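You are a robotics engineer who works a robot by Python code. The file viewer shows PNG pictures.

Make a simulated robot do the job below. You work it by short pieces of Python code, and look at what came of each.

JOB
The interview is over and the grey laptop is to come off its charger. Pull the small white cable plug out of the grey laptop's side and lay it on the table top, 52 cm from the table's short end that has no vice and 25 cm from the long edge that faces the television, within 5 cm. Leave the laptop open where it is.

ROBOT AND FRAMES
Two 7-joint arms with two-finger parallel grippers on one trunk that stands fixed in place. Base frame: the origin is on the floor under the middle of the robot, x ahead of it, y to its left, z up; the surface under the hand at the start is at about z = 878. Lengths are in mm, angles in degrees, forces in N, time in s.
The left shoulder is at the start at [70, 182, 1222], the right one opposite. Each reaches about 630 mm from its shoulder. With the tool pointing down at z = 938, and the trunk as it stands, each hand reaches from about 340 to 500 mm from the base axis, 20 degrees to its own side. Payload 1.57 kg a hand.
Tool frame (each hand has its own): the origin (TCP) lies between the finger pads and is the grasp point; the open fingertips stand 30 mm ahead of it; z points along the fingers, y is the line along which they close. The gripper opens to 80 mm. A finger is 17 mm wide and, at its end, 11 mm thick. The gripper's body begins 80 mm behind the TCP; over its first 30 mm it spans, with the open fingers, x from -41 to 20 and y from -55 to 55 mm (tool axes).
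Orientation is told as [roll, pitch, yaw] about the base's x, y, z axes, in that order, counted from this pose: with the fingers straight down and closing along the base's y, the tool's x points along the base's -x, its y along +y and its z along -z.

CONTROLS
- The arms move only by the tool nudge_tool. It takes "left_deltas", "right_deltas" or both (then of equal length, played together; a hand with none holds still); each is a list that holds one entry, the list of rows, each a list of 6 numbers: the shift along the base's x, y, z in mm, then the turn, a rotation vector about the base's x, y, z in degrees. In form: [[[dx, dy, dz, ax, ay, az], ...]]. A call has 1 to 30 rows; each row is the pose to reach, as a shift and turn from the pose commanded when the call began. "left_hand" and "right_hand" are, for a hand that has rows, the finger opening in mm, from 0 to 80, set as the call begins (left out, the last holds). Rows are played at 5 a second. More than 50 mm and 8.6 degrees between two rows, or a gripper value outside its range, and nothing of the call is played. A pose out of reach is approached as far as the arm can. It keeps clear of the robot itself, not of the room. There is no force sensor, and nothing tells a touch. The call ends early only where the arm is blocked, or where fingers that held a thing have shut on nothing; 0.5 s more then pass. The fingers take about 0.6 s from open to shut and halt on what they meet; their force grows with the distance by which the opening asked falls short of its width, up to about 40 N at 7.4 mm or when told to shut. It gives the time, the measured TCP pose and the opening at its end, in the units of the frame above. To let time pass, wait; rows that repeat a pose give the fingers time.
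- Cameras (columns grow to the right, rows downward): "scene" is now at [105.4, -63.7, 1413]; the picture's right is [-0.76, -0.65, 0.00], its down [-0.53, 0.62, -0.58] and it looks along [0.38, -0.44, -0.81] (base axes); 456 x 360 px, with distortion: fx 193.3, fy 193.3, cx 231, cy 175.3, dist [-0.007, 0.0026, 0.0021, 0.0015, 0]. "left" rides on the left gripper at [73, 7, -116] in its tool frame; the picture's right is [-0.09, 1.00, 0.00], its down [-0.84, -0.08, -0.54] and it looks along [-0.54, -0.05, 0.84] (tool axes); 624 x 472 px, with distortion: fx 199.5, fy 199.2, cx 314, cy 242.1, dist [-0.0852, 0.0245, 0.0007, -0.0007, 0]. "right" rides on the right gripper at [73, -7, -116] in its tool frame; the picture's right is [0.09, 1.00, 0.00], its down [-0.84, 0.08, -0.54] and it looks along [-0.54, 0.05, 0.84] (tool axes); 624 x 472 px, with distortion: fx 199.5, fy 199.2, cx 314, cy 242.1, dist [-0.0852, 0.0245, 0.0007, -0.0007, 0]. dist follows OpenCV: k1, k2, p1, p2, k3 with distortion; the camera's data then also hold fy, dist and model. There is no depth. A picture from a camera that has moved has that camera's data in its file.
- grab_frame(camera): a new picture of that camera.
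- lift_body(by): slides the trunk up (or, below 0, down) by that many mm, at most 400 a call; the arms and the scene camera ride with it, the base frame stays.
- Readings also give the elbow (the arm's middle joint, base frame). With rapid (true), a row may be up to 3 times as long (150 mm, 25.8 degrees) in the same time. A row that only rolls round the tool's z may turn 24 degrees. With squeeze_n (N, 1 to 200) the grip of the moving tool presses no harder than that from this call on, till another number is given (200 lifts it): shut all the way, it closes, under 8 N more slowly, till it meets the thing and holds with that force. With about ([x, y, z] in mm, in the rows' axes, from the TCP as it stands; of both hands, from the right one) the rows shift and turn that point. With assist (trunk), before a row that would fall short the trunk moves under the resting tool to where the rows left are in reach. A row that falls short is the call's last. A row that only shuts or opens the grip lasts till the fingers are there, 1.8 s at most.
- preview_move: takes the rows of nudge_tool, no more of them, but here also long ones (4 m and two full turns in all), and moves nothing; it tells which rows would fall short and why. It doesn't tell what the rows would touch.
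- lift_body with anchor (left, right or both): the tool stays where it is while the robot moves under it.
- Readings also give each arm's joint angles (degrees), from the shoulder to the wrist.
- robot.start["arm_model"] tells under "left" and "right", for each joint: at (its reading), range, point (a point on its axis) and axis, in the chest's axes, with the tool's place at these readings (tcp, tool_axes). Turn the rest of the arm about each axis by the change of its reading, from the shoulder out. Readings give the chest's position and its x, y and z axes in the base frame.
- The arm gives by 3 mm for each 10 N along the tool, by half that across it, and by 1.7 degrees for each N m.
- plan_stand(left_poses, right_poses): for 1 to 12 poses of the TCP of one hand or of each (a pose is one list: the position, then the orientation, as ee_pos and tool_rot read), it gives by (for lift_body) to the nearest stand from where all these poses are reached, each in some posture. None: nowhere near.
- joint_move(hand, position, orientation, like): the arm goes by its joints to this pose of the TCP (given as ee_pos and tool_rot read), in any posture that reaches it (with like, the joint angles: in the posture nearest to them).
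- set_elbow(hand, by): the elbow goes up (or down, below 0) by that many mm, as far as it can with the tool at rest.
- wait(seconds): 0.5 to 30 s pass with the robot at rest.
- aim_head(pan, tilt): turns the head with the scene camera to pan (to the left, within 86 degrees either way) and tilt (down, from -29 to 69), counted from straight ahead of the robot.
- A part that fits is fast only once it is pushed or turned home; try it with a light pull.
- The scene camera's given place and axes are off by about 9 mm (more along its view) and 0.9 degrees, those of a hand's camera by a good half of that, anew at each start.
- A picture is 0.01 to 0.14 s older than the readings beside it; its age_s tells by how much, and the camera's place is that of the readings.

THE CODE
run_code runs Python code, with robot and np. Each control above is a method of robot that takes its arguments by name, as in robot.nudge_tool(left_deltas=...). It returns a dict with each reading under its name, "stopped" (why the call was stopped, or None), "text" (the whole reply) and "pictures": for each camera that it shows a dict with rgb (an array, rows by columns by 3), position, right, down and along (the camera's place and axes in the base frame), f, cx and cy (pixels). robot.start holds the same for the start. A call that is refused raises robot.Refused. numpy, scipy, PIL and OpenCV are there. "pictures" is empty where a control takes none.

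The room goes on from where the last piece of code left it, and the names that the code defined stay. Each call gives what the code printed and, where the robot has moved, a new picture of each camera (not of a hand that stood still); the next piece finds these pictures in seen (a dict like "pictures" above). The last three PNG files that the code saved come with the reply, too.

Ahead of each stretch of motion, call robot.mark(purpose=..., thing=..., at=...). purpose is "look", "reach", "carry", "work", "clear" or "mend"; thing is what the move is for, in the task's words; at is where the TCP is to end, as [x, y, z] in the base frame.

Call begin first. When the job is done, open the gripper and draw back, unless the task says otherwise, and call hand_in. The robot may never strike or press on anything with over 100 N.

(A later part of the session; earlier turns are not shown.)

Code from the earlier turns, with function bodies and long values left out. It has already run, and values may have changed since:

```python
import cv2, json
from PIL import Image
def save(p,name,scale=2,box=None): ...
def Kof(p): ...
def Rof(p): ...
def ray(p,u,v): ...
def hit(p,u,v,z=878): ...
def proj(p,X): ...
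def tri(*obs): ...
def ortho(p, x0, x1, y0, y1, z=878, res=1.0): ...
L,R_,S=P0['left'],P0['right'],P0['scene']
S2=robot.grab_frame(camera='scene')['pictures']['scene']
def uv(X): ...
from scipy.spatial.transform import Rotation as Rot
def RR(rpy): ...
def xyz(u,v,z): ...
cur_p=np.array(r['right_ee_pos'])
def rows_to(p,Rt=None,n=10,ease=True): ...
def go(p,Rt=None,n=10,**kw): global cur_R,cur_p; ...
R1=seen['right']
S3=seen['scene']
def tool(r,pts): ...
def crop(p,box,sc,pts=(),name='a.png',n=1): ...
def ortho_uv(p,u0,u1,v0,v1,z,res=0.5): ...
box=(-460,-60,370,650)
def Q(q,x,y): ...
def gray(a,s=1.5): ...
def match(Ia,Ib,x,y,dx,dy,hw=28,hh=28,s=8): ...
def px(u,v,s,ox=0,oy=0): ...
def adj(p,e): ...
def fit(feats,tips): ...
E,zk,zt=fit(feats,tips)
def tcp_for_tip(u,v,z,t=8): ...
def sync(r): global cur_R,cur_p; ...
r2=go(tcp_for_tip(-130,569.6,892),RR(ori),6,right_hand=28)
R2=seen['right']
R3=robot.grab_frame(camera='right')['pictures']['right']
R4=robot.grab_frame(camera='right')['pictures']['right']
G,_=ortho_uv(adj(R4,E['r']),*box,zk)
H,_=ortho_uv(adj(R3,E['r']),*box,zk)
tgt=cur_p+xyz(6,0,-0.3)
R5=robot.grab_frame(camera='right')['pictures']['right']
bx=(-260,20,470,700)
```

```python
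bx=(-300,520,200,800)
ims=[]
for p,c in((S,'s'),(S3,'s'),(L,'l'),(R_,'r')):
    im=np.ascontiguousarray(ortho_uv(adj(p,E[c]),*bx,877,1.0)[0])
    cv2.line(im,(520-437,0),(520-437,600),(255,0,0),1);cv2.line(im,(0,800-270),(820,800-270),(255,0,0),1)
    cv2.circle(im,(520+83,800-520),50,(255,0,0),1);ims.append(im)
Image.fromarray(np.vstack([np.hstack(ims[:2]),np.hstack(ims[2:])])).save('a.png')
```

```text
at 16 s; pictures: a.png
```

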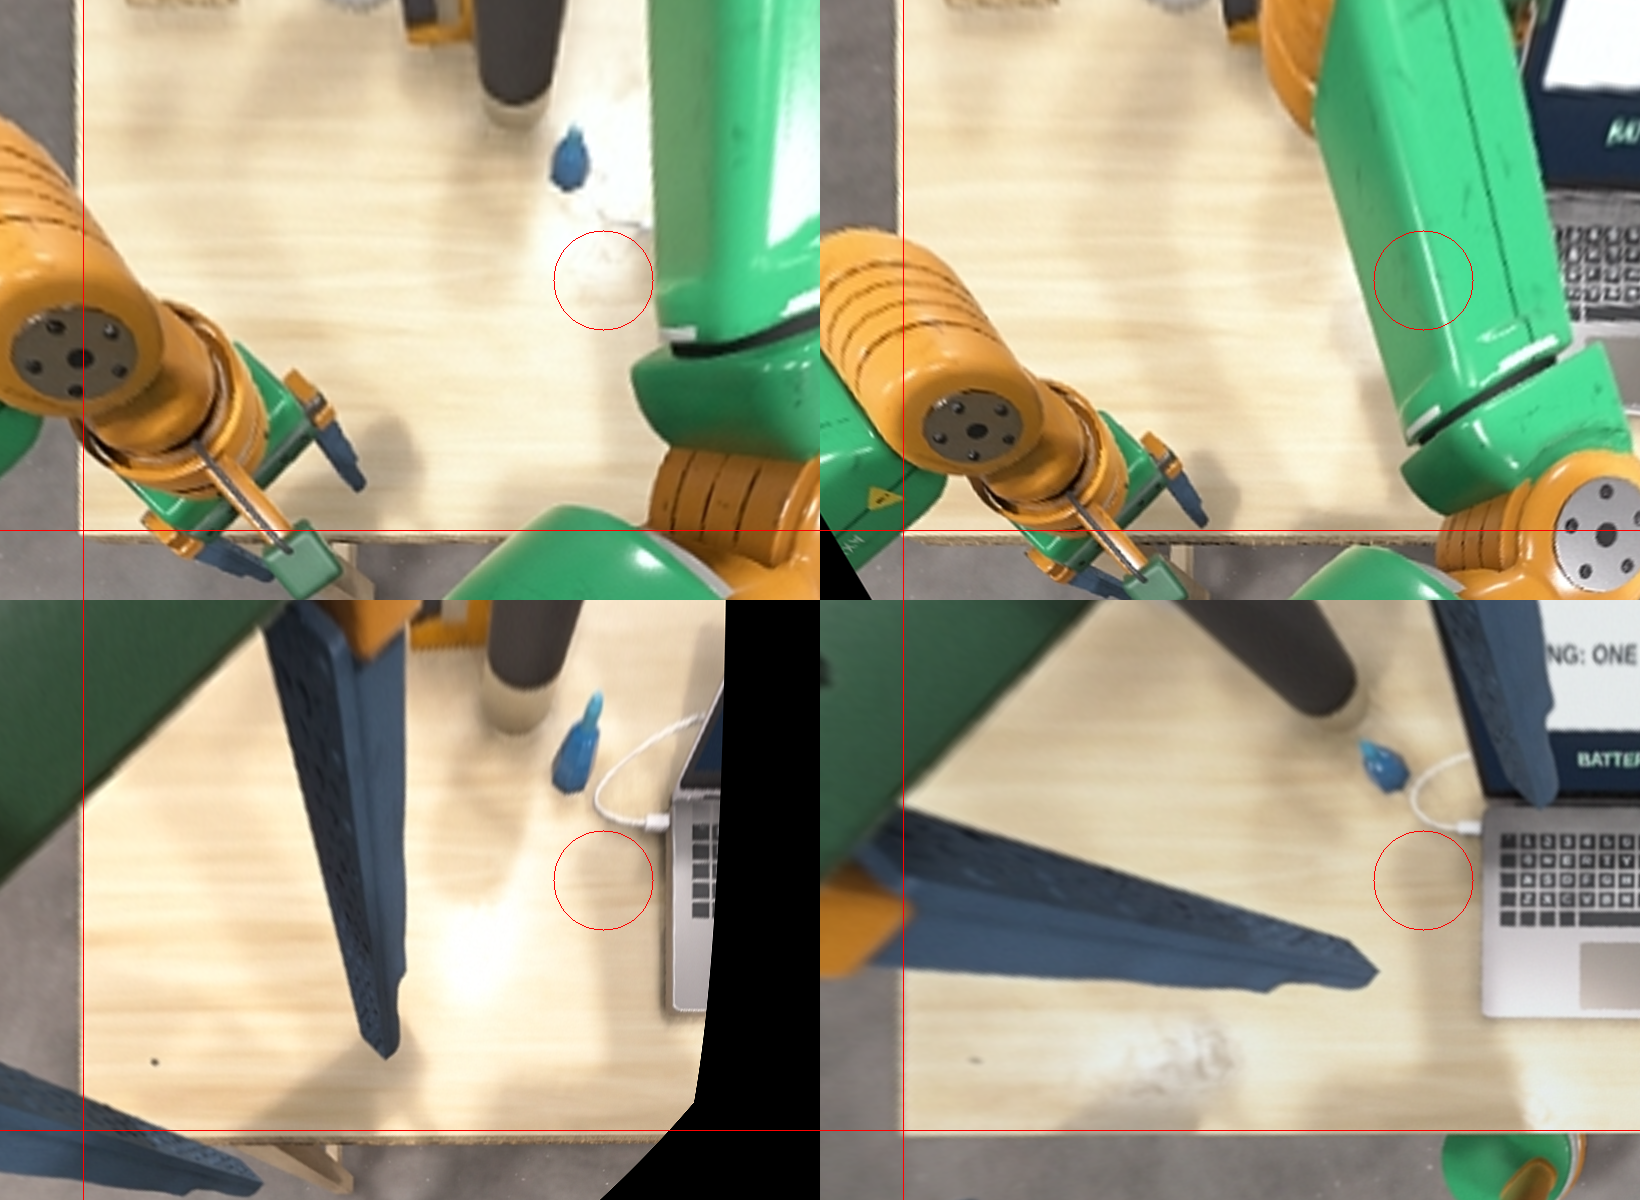

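```python
off=xyz(-4.2,0,0)   # plug centre relative to TCP (horizontal)
rows=[];n=10
for i in range(1,n+1):
    t=i/n;s_=min(1,t/0.85);s_=3*s_**2-2*s_**3
    a=-60*s_
    d=xyz(31*s_**1.4,-54*s_,9*np.sin(np.pi*t)**1.0-0.4*t)
    d=d+off-Rot.from_euler('z',a,degrees=True).apply(off)
    rows.append([float(x) for x in np.r_[d,0,0,a]])
tgt=cur_p+np.array(rows[-1][:3]);print(tgt,xyz(-77,515,877))
t=robot.preview_move(right_deltas=[rows])['text'];print(t)
if 'every row' in t:
    robot.mark(purpose="carry",thing="small white cable plug",at=[round(float(x)) for x in tgt])
    r7=robot.nudge_tool(right_deltas=[rows]);print(r7['text'])
    print(uv(tool(r7,[0,0,30])[0]))
    R6=robot.grab_frame(camera='right')['pictures']['right'];crop(R6,(230,160,400,330),7)
```

```text
[ 314.20211575 -420.45001627  908.4       ] [ 309.71277016 -418.60721446  877.        ]
every row is in reach
Traceback (most recent call last):
  File "code16", line 14, in <module>
    r7=robot.nudge_tool(right_deltas=[rows]);print(r7['text'])
Refused: row 3 steps farther than a row can; nothing moved
at 16 s; pictures: scene
```

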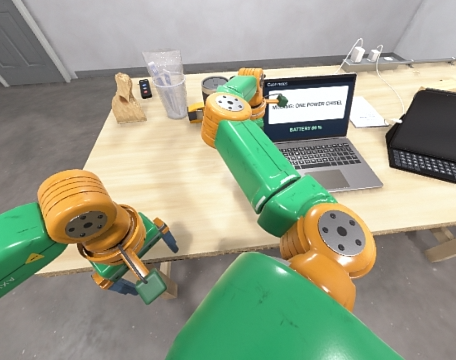

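```python
rows=[];n=14
for i in range(1,n+1):
    t=i/n;s_=min(1,t/0.85);s_=3*s_**2-2*s_**3
    a=-60*s_
    d=xyz(31*s_**1.4,-54*s_,9*np.sin(np.pi*t)-0.4*t)
    d=d+off-Rot.from_euler('z',a,degrees=True).apply(off)
    rows.append([float(x) for x in np.r_[d,0,0,a]])
robot.mark(purpose="carry",thing="small white cable plug",at=[round(float(x)) for x in tgt])
r7=robot.nudge_tool(right_deltas=[rows]);print(r7['text'])
print(uv(tool(r7,[0,0,30])[0]))
R6=robot.grab_frame(camera='right')['pictures']['right'];crop(R6,(230,160,400,330),7)
```

```text
time: 19.3
left_ee_pos: [273.8, -49.3, 961.5]
left_tool_rot: [0.1, 0.1, 0.0]
left_grip_width: 79.8
left_joint angles: [95.7, -2.0, -82.5, 97.7, -83.4, 96.5, -79.5]
left_elbow: [287.4, 152.8, 1147.3]
right_ee_pos: [313.8, -420.0, 908.4]
right_tool_rot: [0.1, 8.3, -14.6]
right_grip_width: 11.1
right_joint angles: [95.8, 7.7, 98.8, 73.1, 74.4, 86.1, 115.4]
right_elbow: [285.4, -230.1, 1140.9]
right joints allow a turn about the tool's z of: [50.0, -320.0]
trunk travel left (down, up): [-759.0, 181.0]
chest position: [3.3, -1.3, 1123.7]
chest axes: [[1.0, 0.0, -0.0025], [0.0, 1.0, 0.0012], [0.0025, -0.0012, 1.0]]
head pan, tilt: [-52.0, 50.0]
[-77.2 515.1 878.7]
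at 19 s; pictures: scene, right, a.png
```

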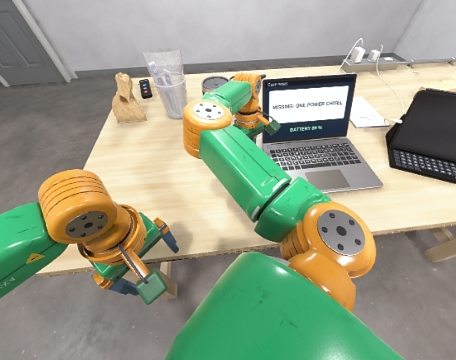

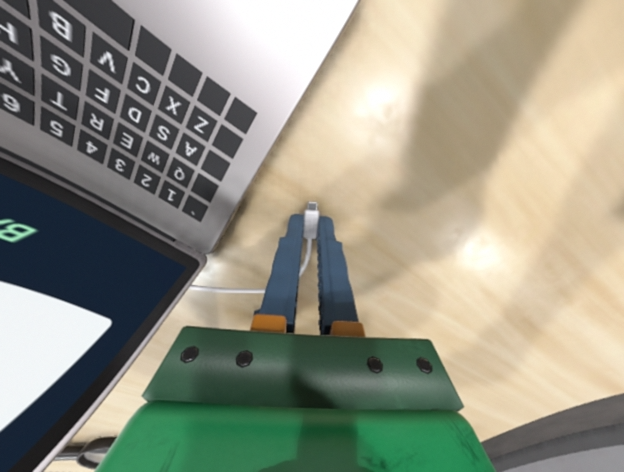

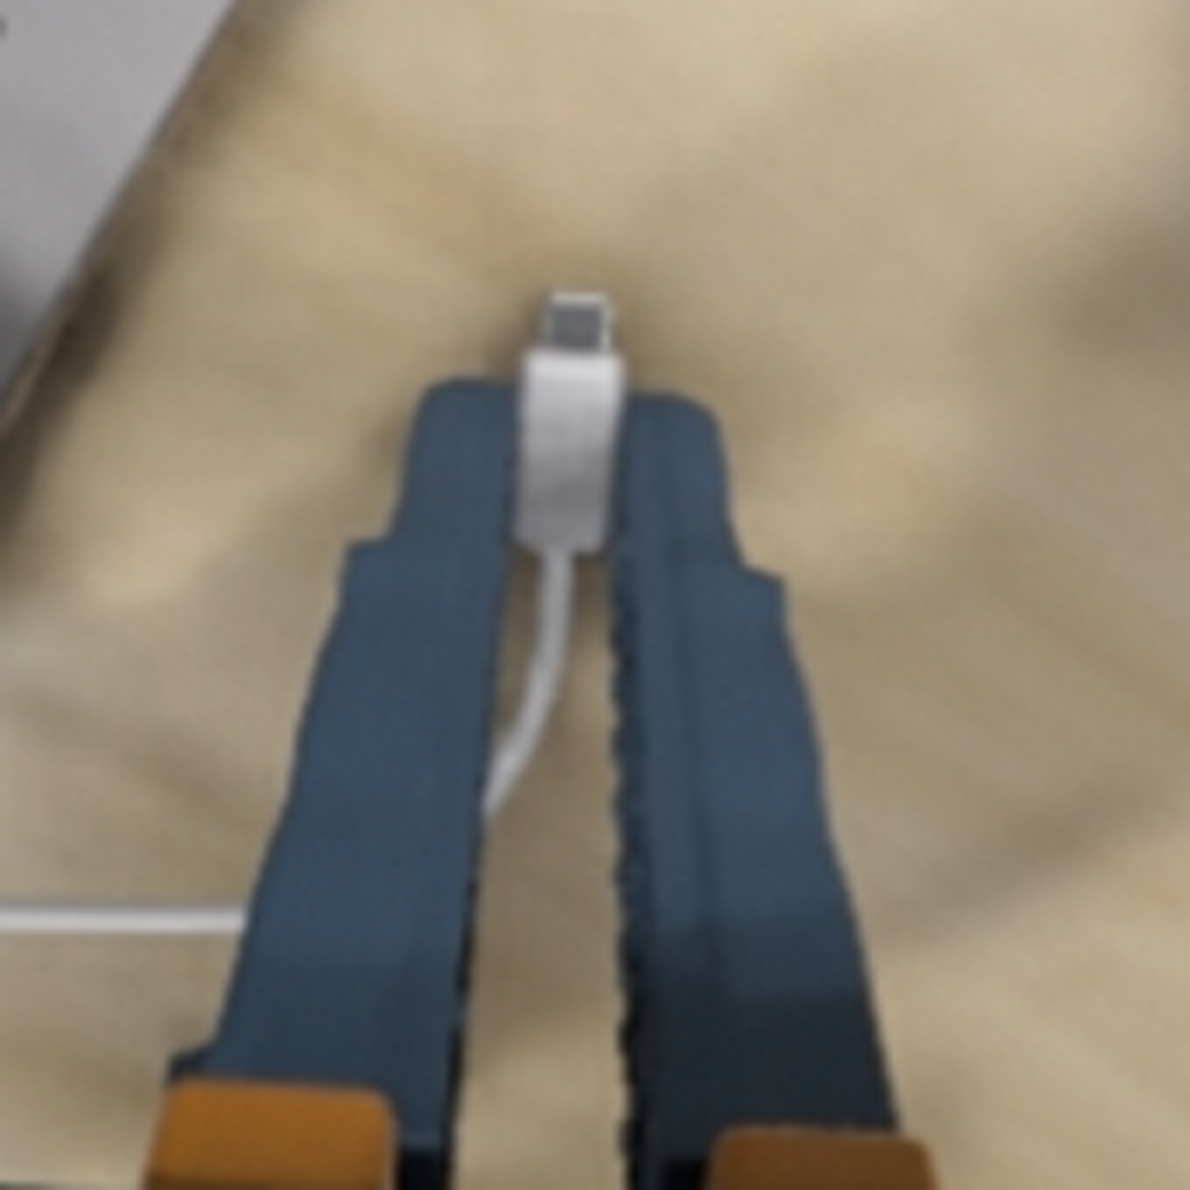

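```python
sync(r7)
robot.mark(purpose="clear",thing="small white cable plug",at=[round(float(x)) for x in cur_p])
r8=go(cur_p,None,1,right_hand=34)
R7=robot.grab_frame(camera='right')['pictures']['right'];crop(R7,(230,160,400,330),7)
```

```text
None 19.9 [312.9, -417.6, 908.9] [-74.  516.5 908.9] [0.1, 8.3, -14.5] 33.6 [95.7, 7.8, 98.8, 73.0, 74.4, 86.1, 115.5] [281.5, -233.8, 1140.0]
at 20 s; pictures: scene, right, a.png
```

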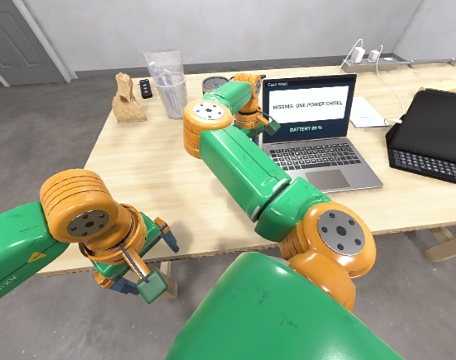

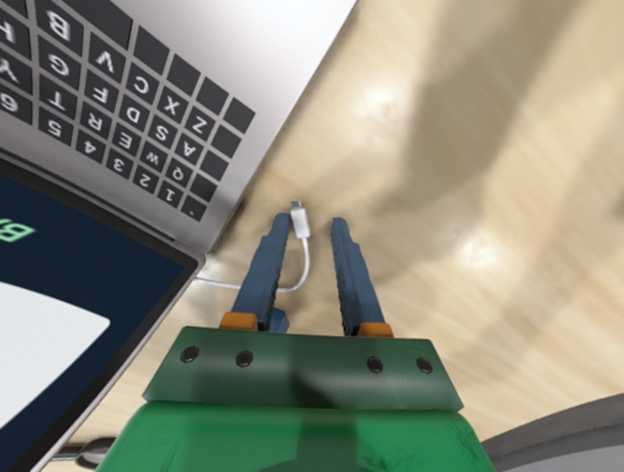

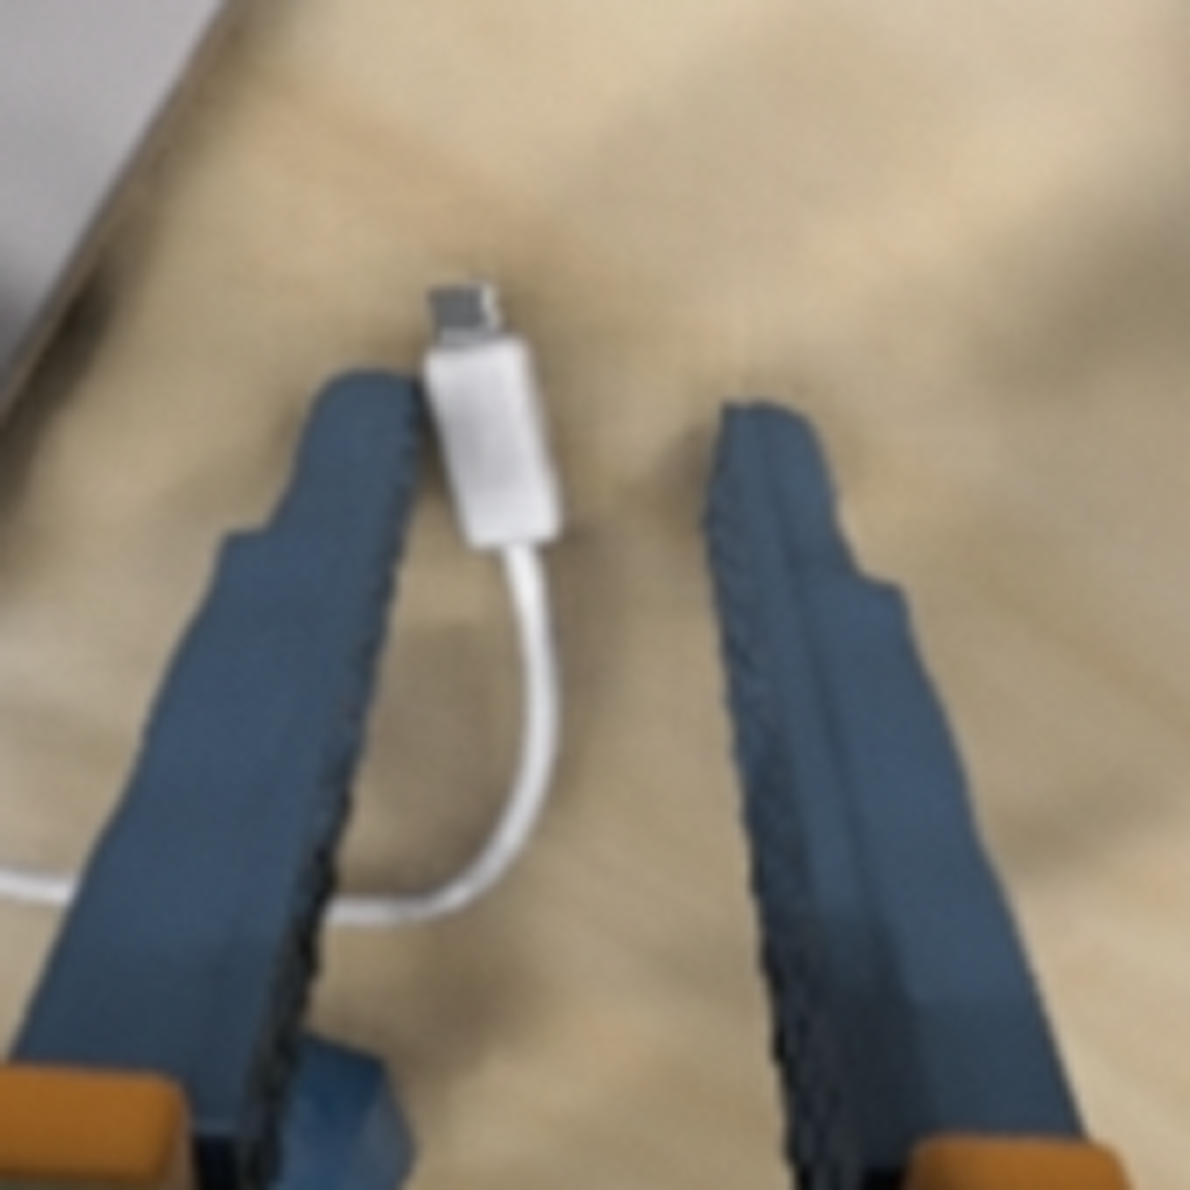

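```python
r9=go(cur_p,None,1,right_hand=58)
R8=robot.grab_frame(camera='right')['pictures']['right'];crop(R8,(220,160,390,330),7)
```

```text
None 20.5 [312.9, -417.6, 908.9] [-74.  516.5 908.9] [0.1, 8.3, -14.5] 57.2 [95.7, 7.8, 98.8, 73.0, 74.4, 86.1, 115.5] [284.5, -233.6, 1141.8]
at 21 s; pictures: scene, right, a.png
```

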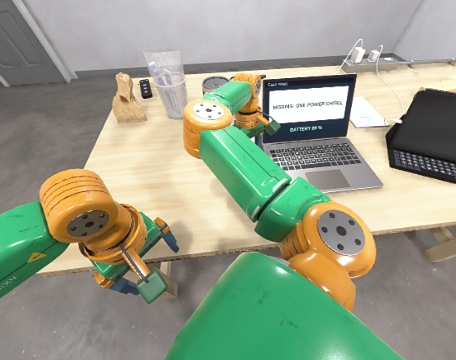

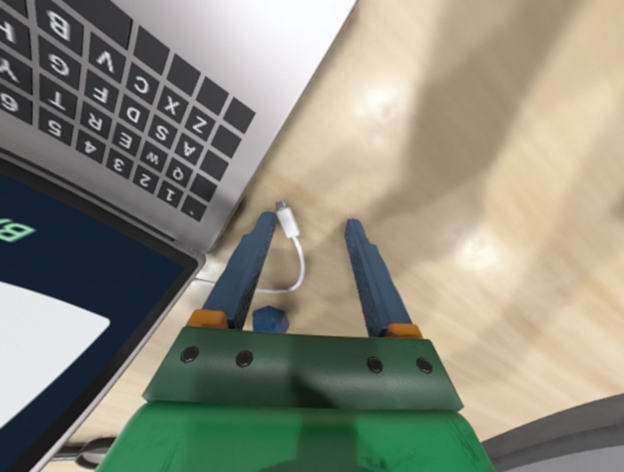

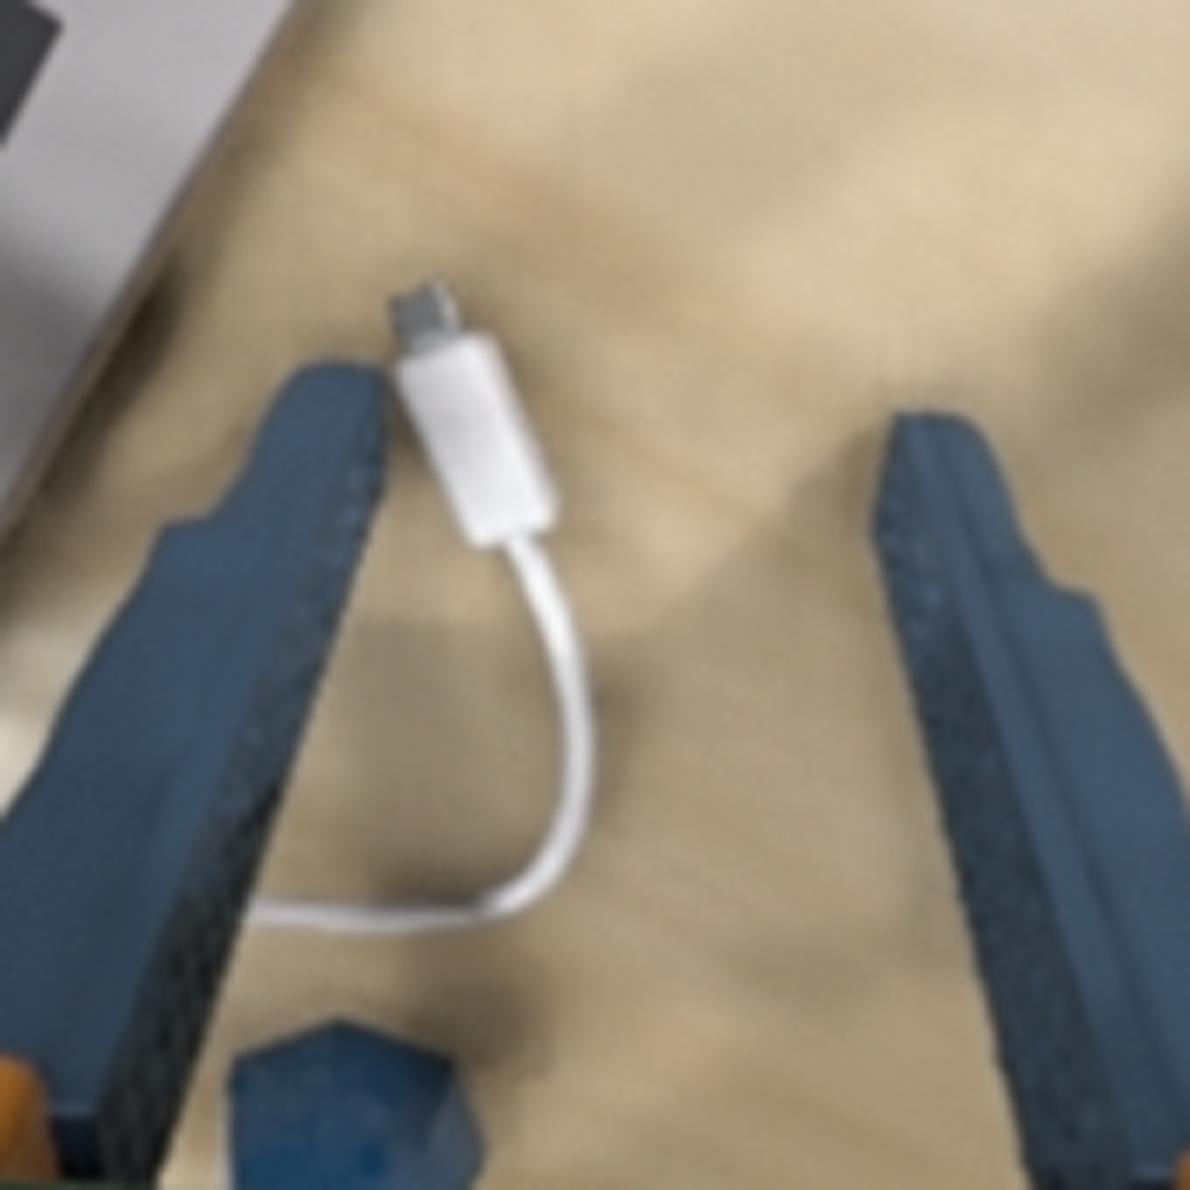

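```python
bx=(-200,20,440,700)
ims=[]
R8=robot.grab_frame(camera='right')['pictures']['right']
for p in (R_,R1,R7,R8):
    im=np.ascontiguousarray(ortho_uv(adj(p,E['r']),*bx,881,0.5)[0])
    cv2.circle(im,((20+77)*2,(700-515)*2),100,(255,0,0),1);cv2.circle(im,((20+77)*2,(700-515)*2),2,(255,0,0),-1);ims.append(im)
Image.fromarray(np.hstack(ims)).save('a.png')
crop(R8,(255,190,315,250),16,name='b.png')
```

```text
at 21 s; pictures: a.png, b.png
```

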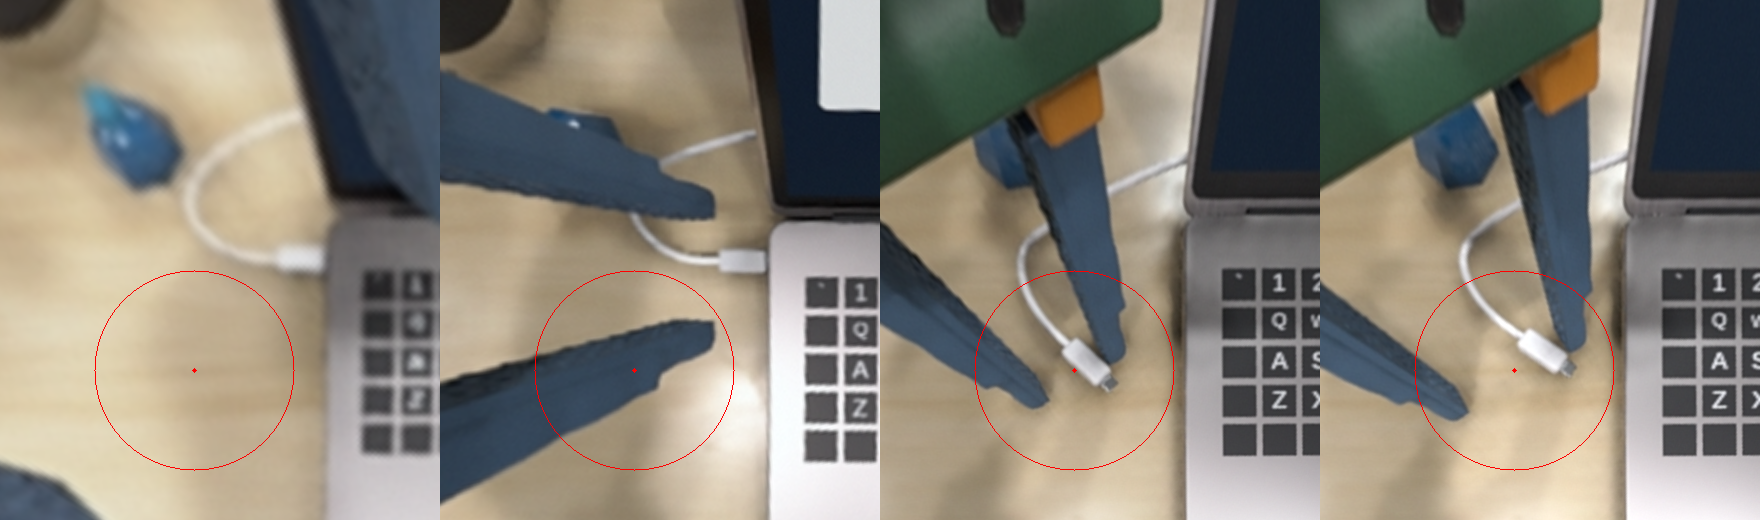

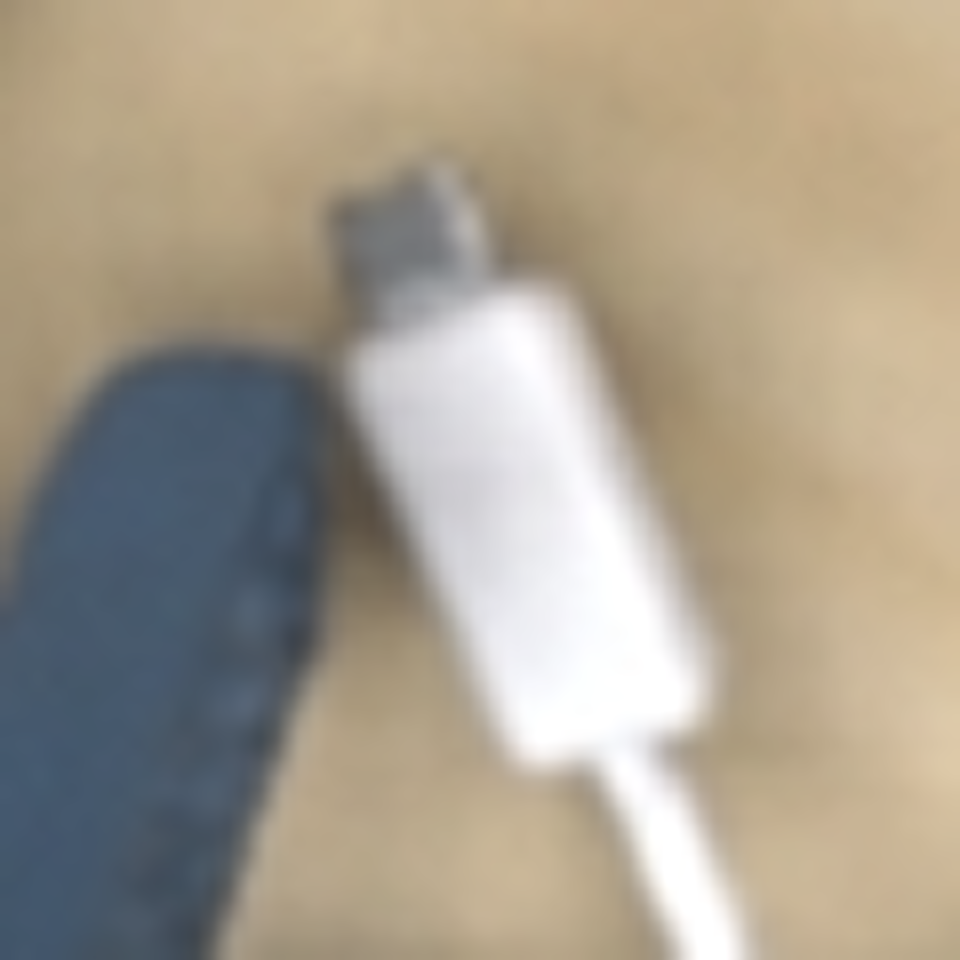

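```python
rows=[]
for i in range(1,9):
    t=i/8;s_=3*t*t-2*t**3
    rows.append([float(x) for x in np.r_[xyz(15*s_**2,-30*s_**2,115*s_),0,0,0]])
tgt=cur_p+np.array(rows[-1][:3])
robot.mark(purpose="clear",thing="small white cable plug",at=[round(float(x)) for x in tgt])
r10=robot.nudge_tool(right_deltas=[rows]);print(r10['text'])
R9=robot.grab_frame(camera='right')['pictures']['right']
robot.wait(seconds=2)
R10=robot.grab_frame(camera='right')['pictures']['right']
ims=[]
for p in (R8,R9,R10):
    im=np.ascontiguousarray(ortho_uv(adj(p,E['r']),*bx,881,0.5)[0])
    cv2.circle(im,((20+77)*2,(700-515)*2),100,(255,0,0),1);cv2.circle(im,((20+77)*2,(700-515)*2),2,(255,0,0),-1);ims.append(im)
Image.fromarray(np.hstack(ims)).save('a.png')
crop(R10,(230,160,370,300),8,name='b.png')
save(robot.grab_frame(camera='scene')['pictures']['scene'],'c.png',3)
```

```text
time: 22.6
left_ee_pos: [274.0, -50.1, 961.4]
left_tool_rot: [0.1, 0.1, 0.0]
left_grip_width: 79.8
left_joint angles: [95.8, -2.1, -82.4, 97.6, -83.3, 96.5, -79.6]
left_elbow: [285.7, 151.6, 1149.1]
right_ee_pos: [302.1, -387.2, 1021.9]
right_tool_rot: [0.2, 8.3, -14.5]
right_grip_width: 57.6
right_joint angles: [111.6, -1.1, 88.3, 79.8, 61.5, 99.1, 113.5]
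right_elbow: [273.4, -198.3, 1203.4]
right joints allow a turn about the tool's z of: [60.0, -330.0]
trunk travel left (down, up): [-759.0, 181.0]
chest position: [4.1, -1.7, 1121.6]
chest axes: [[1.0, 0.0, -0.0027], [0.0, 1.0, 0.0017], [0.0027, -0.0017, 1.0]]
head pan, tilt: [-52.0, 50.0]
at 25 s; pictures: scene, right, a.png, b.png, c.png
```

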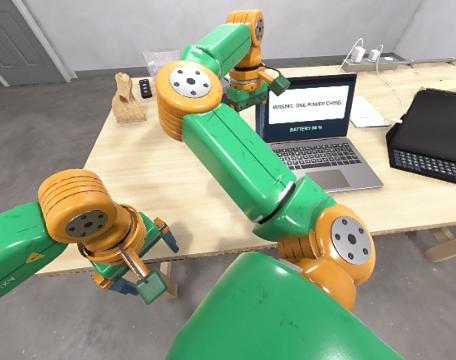

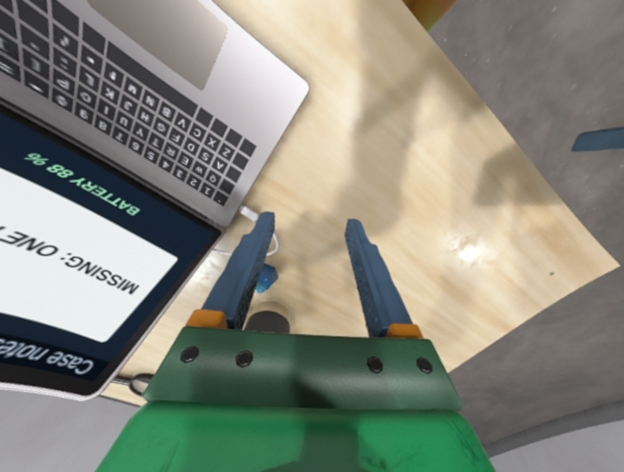

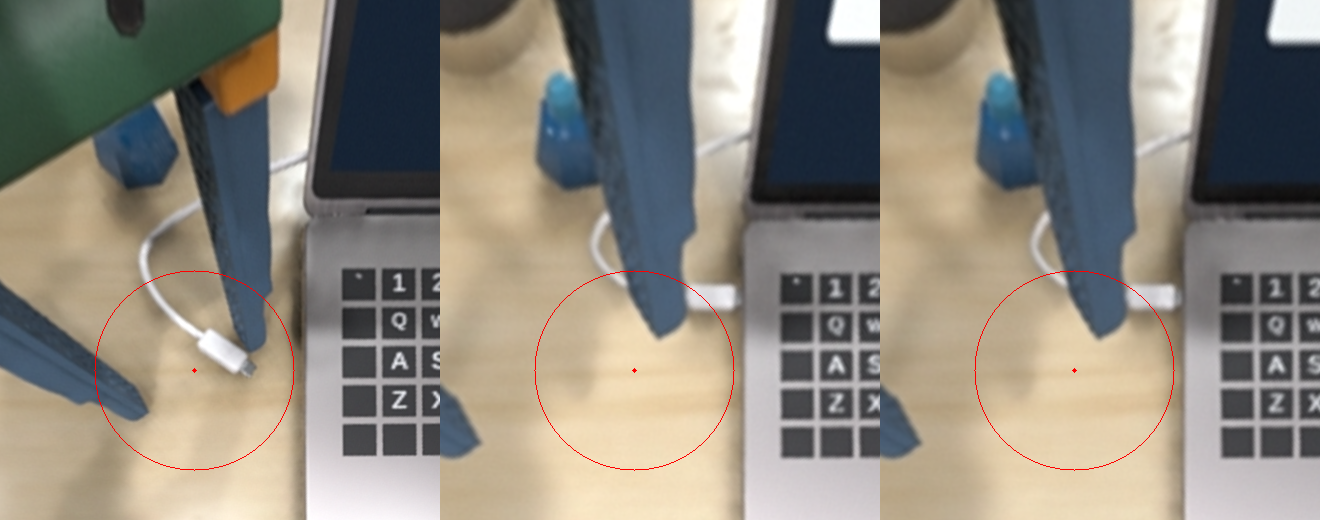

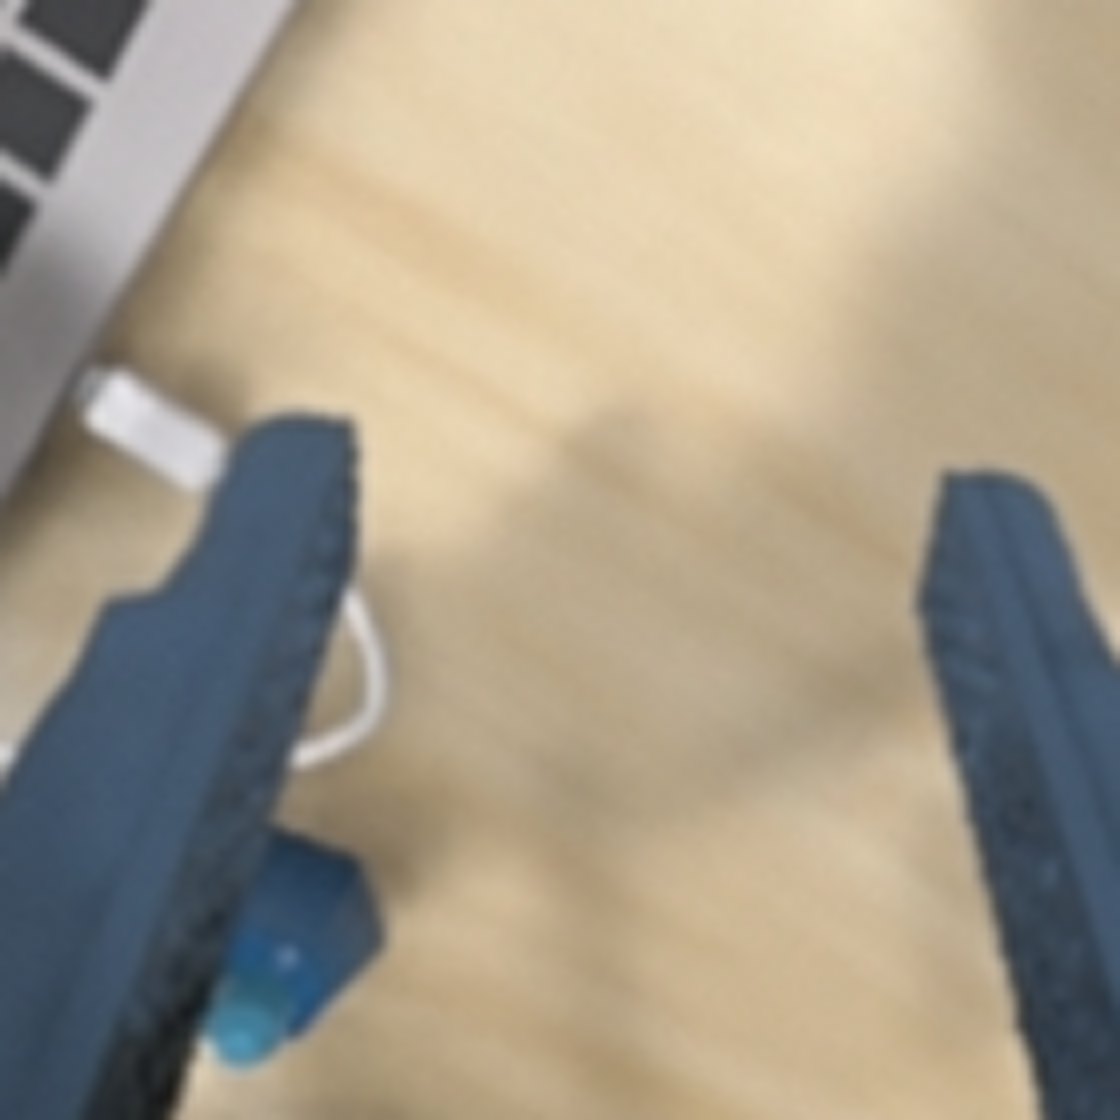

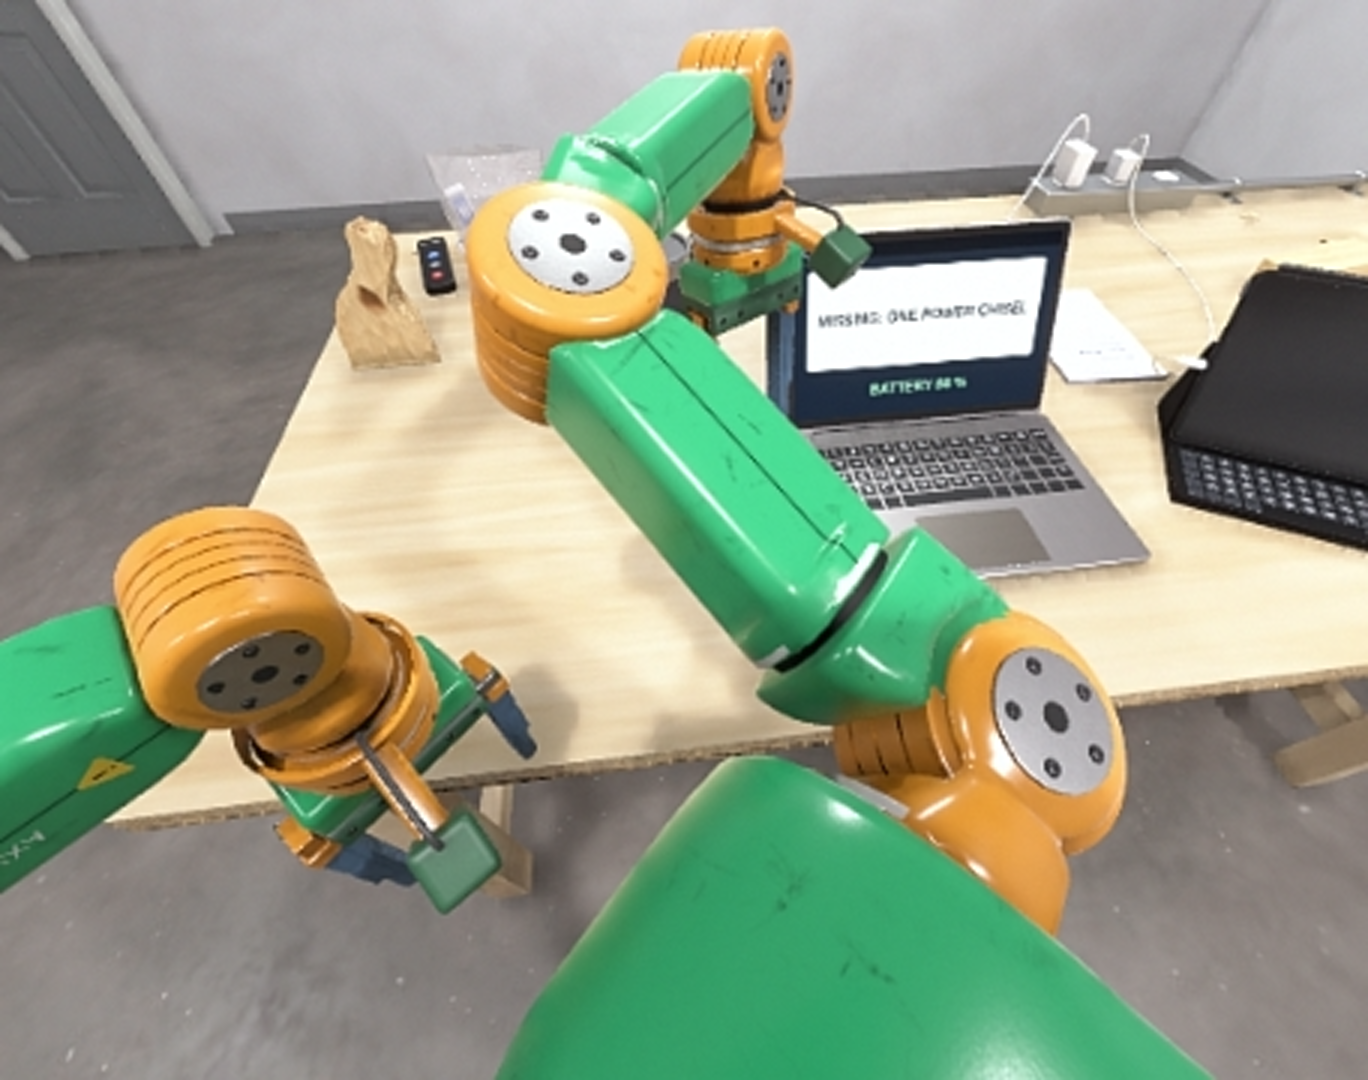

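```python
S4=robot.grab_frame(camera='scene')['pictures']['scene']
bx2=(-1000,100,480,1300)
Image.fromarray(np.hstack([ortho_uv(adj(R_,E['r']),*bx2,879,1.5)[0],ortho_uv(adj(S2,E['s']),*bx2,879,1.5)[0]])).save('a.png')
bx3=(-350,20,480,850)
Image.fromarray(np.vstack([np.hstack([ortho_uv(adj(p,E[c]),*bx3,879,0.7)[0] for p,c in row]) for row in (((L,'l'),(R5,'r'),(R6,'r')),((R7,'r'),(R8,'r'),(R10,'r')))])).save('b.png')
save(np.hstack([p['rgb'][25:100,320:400] for p in (S3,S4)]),'c.png',8)
```

```text
at 25 s; pictures: a.png, b.png, c.png
```

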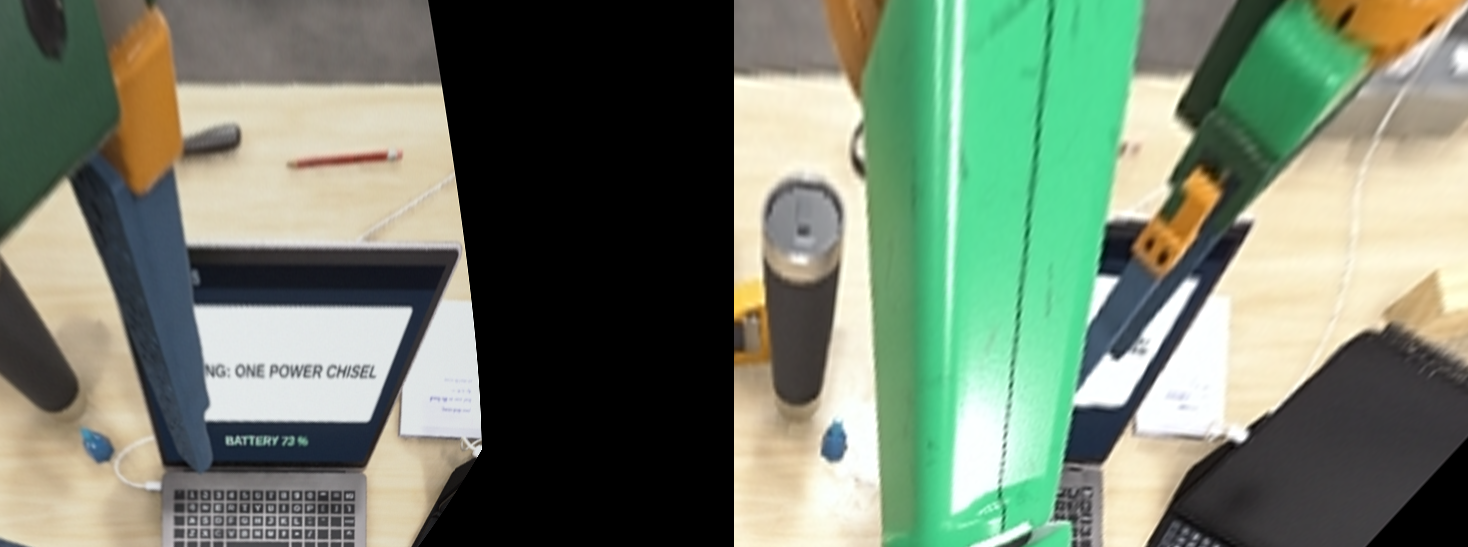

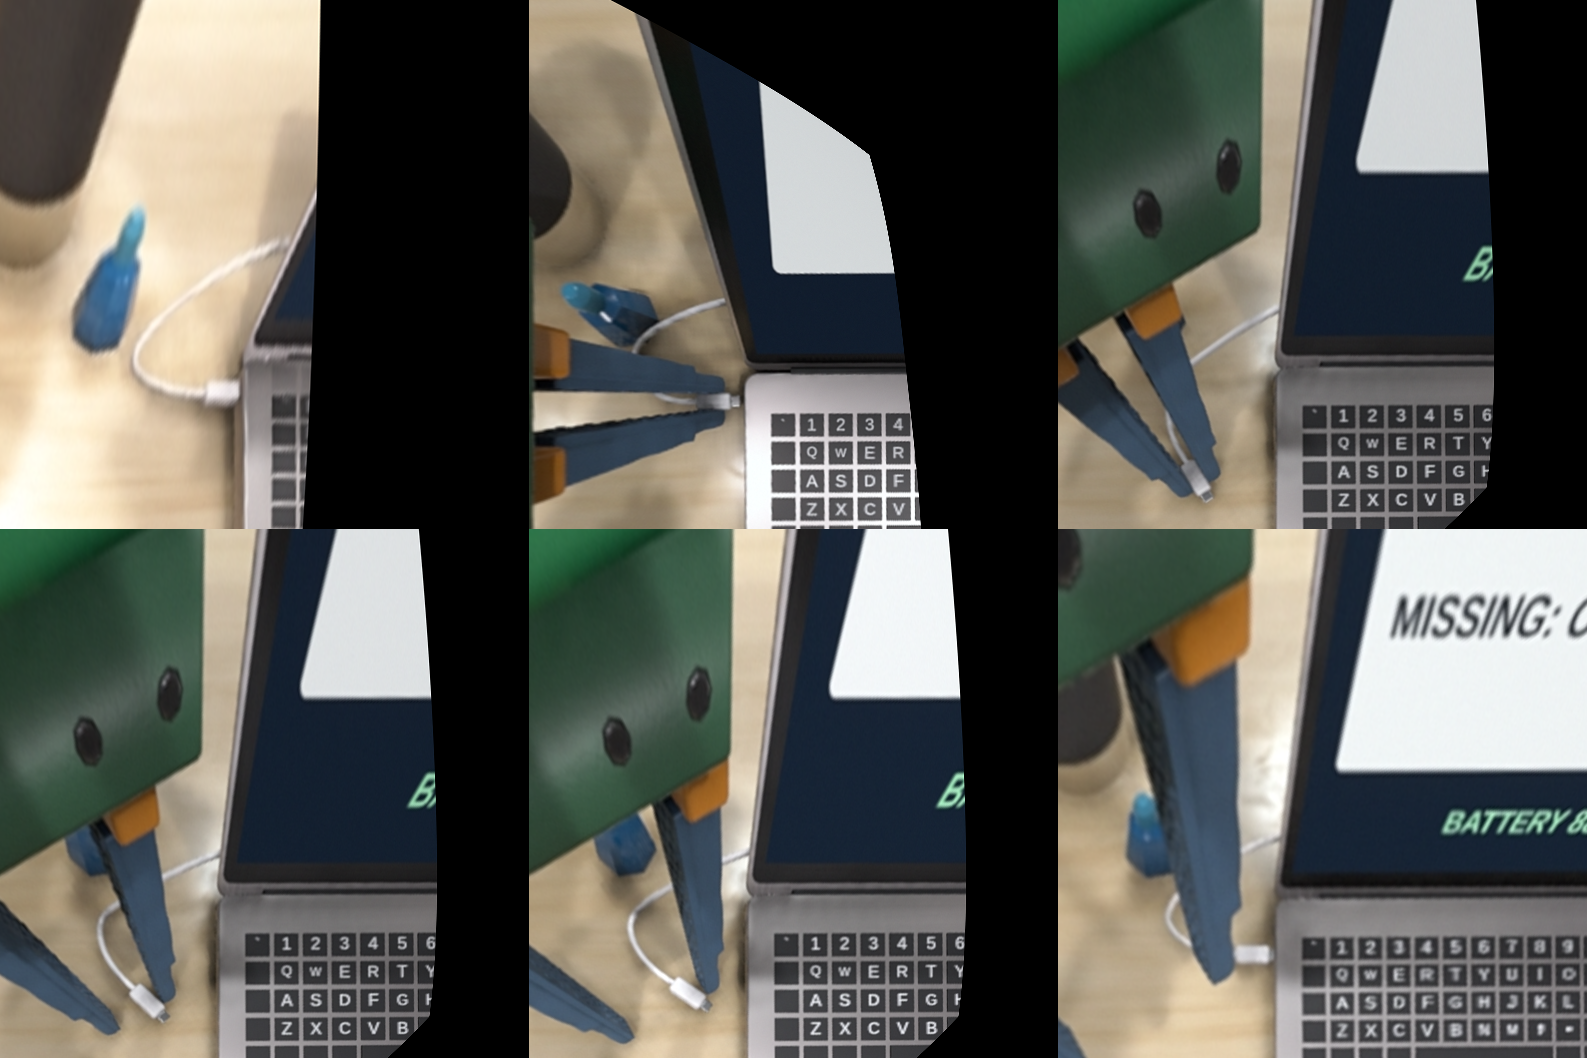

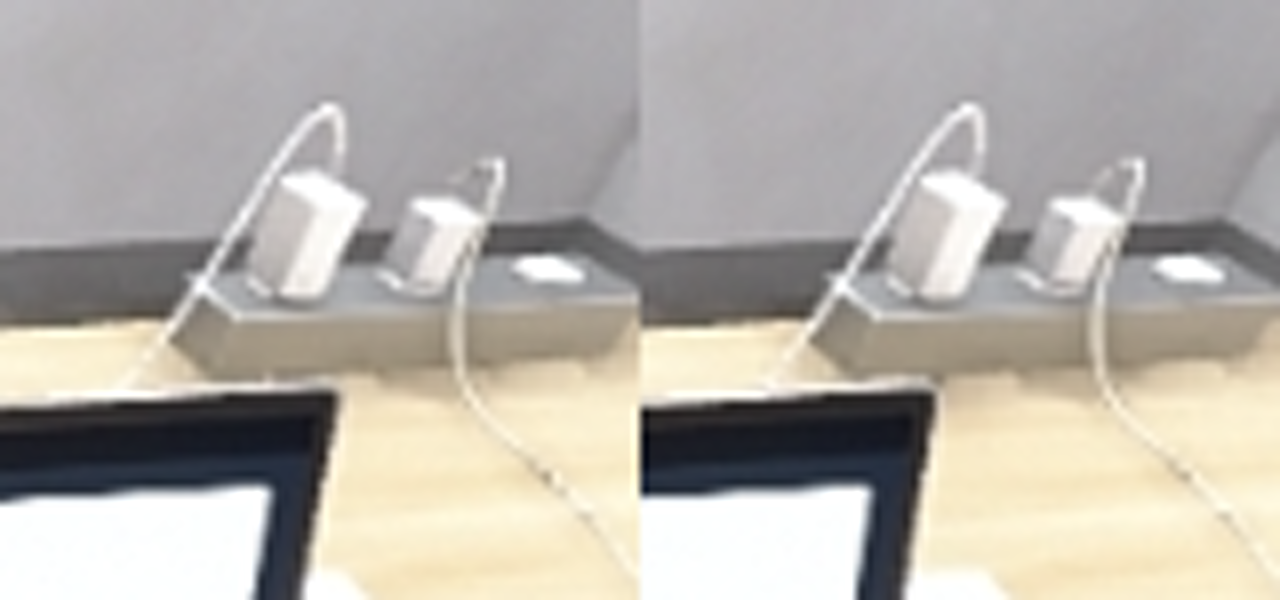

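```python
sync(r10)
robot.mark(purpose="mend",thing="small white cable plug",at=[round(float(x)) for x in tcp_for_tip(-115,551.5,879)])
r11=go(tcp_for_tip(-114,551.5,893),RR([0,8,44]),11,right_hand=30)
R11=robot.grab_frame(camera='right')['pictures']['right'];Ra=adj(R11,E['r'])
w=r11['right_grip_width']/2
crop(R11,(220,160,380,320),7,proj(Ra,tool(r11,[[x,sg*w,29.5] for x in(-7.8,7.8) for sg in(-1,1)])))
def chk(ps,name='b.png'):
    ims=[]
    for p in ps:
        im=np.ascontiguousarray(ortho_uv(adj(p,E['r']),-200,40,420,700,881,0.5)[0])
        c=((40+77)*2,(700-515)*2)
        cv2.circle(im,c,100,(255,0,0),1);cv2.circle(im,c,2,(255,0,0),-1);ims.append(im)
    Image.fromarray(np.hstack(ims)).save(name)
chk([R2,R10,R11])
```

```text
None 27.2 [314.4, -469.0, 923.9] [-109.3  553.9  923.9] [0.1, 8.1, 43.6] 29.6 [101.2, 13.2, 101.6, 68.7, 67.7, 76.6, 58.1] [273.4, -252.3, 1159.5]
at 27 s; pictures: scene, right, a.png, b.png
```

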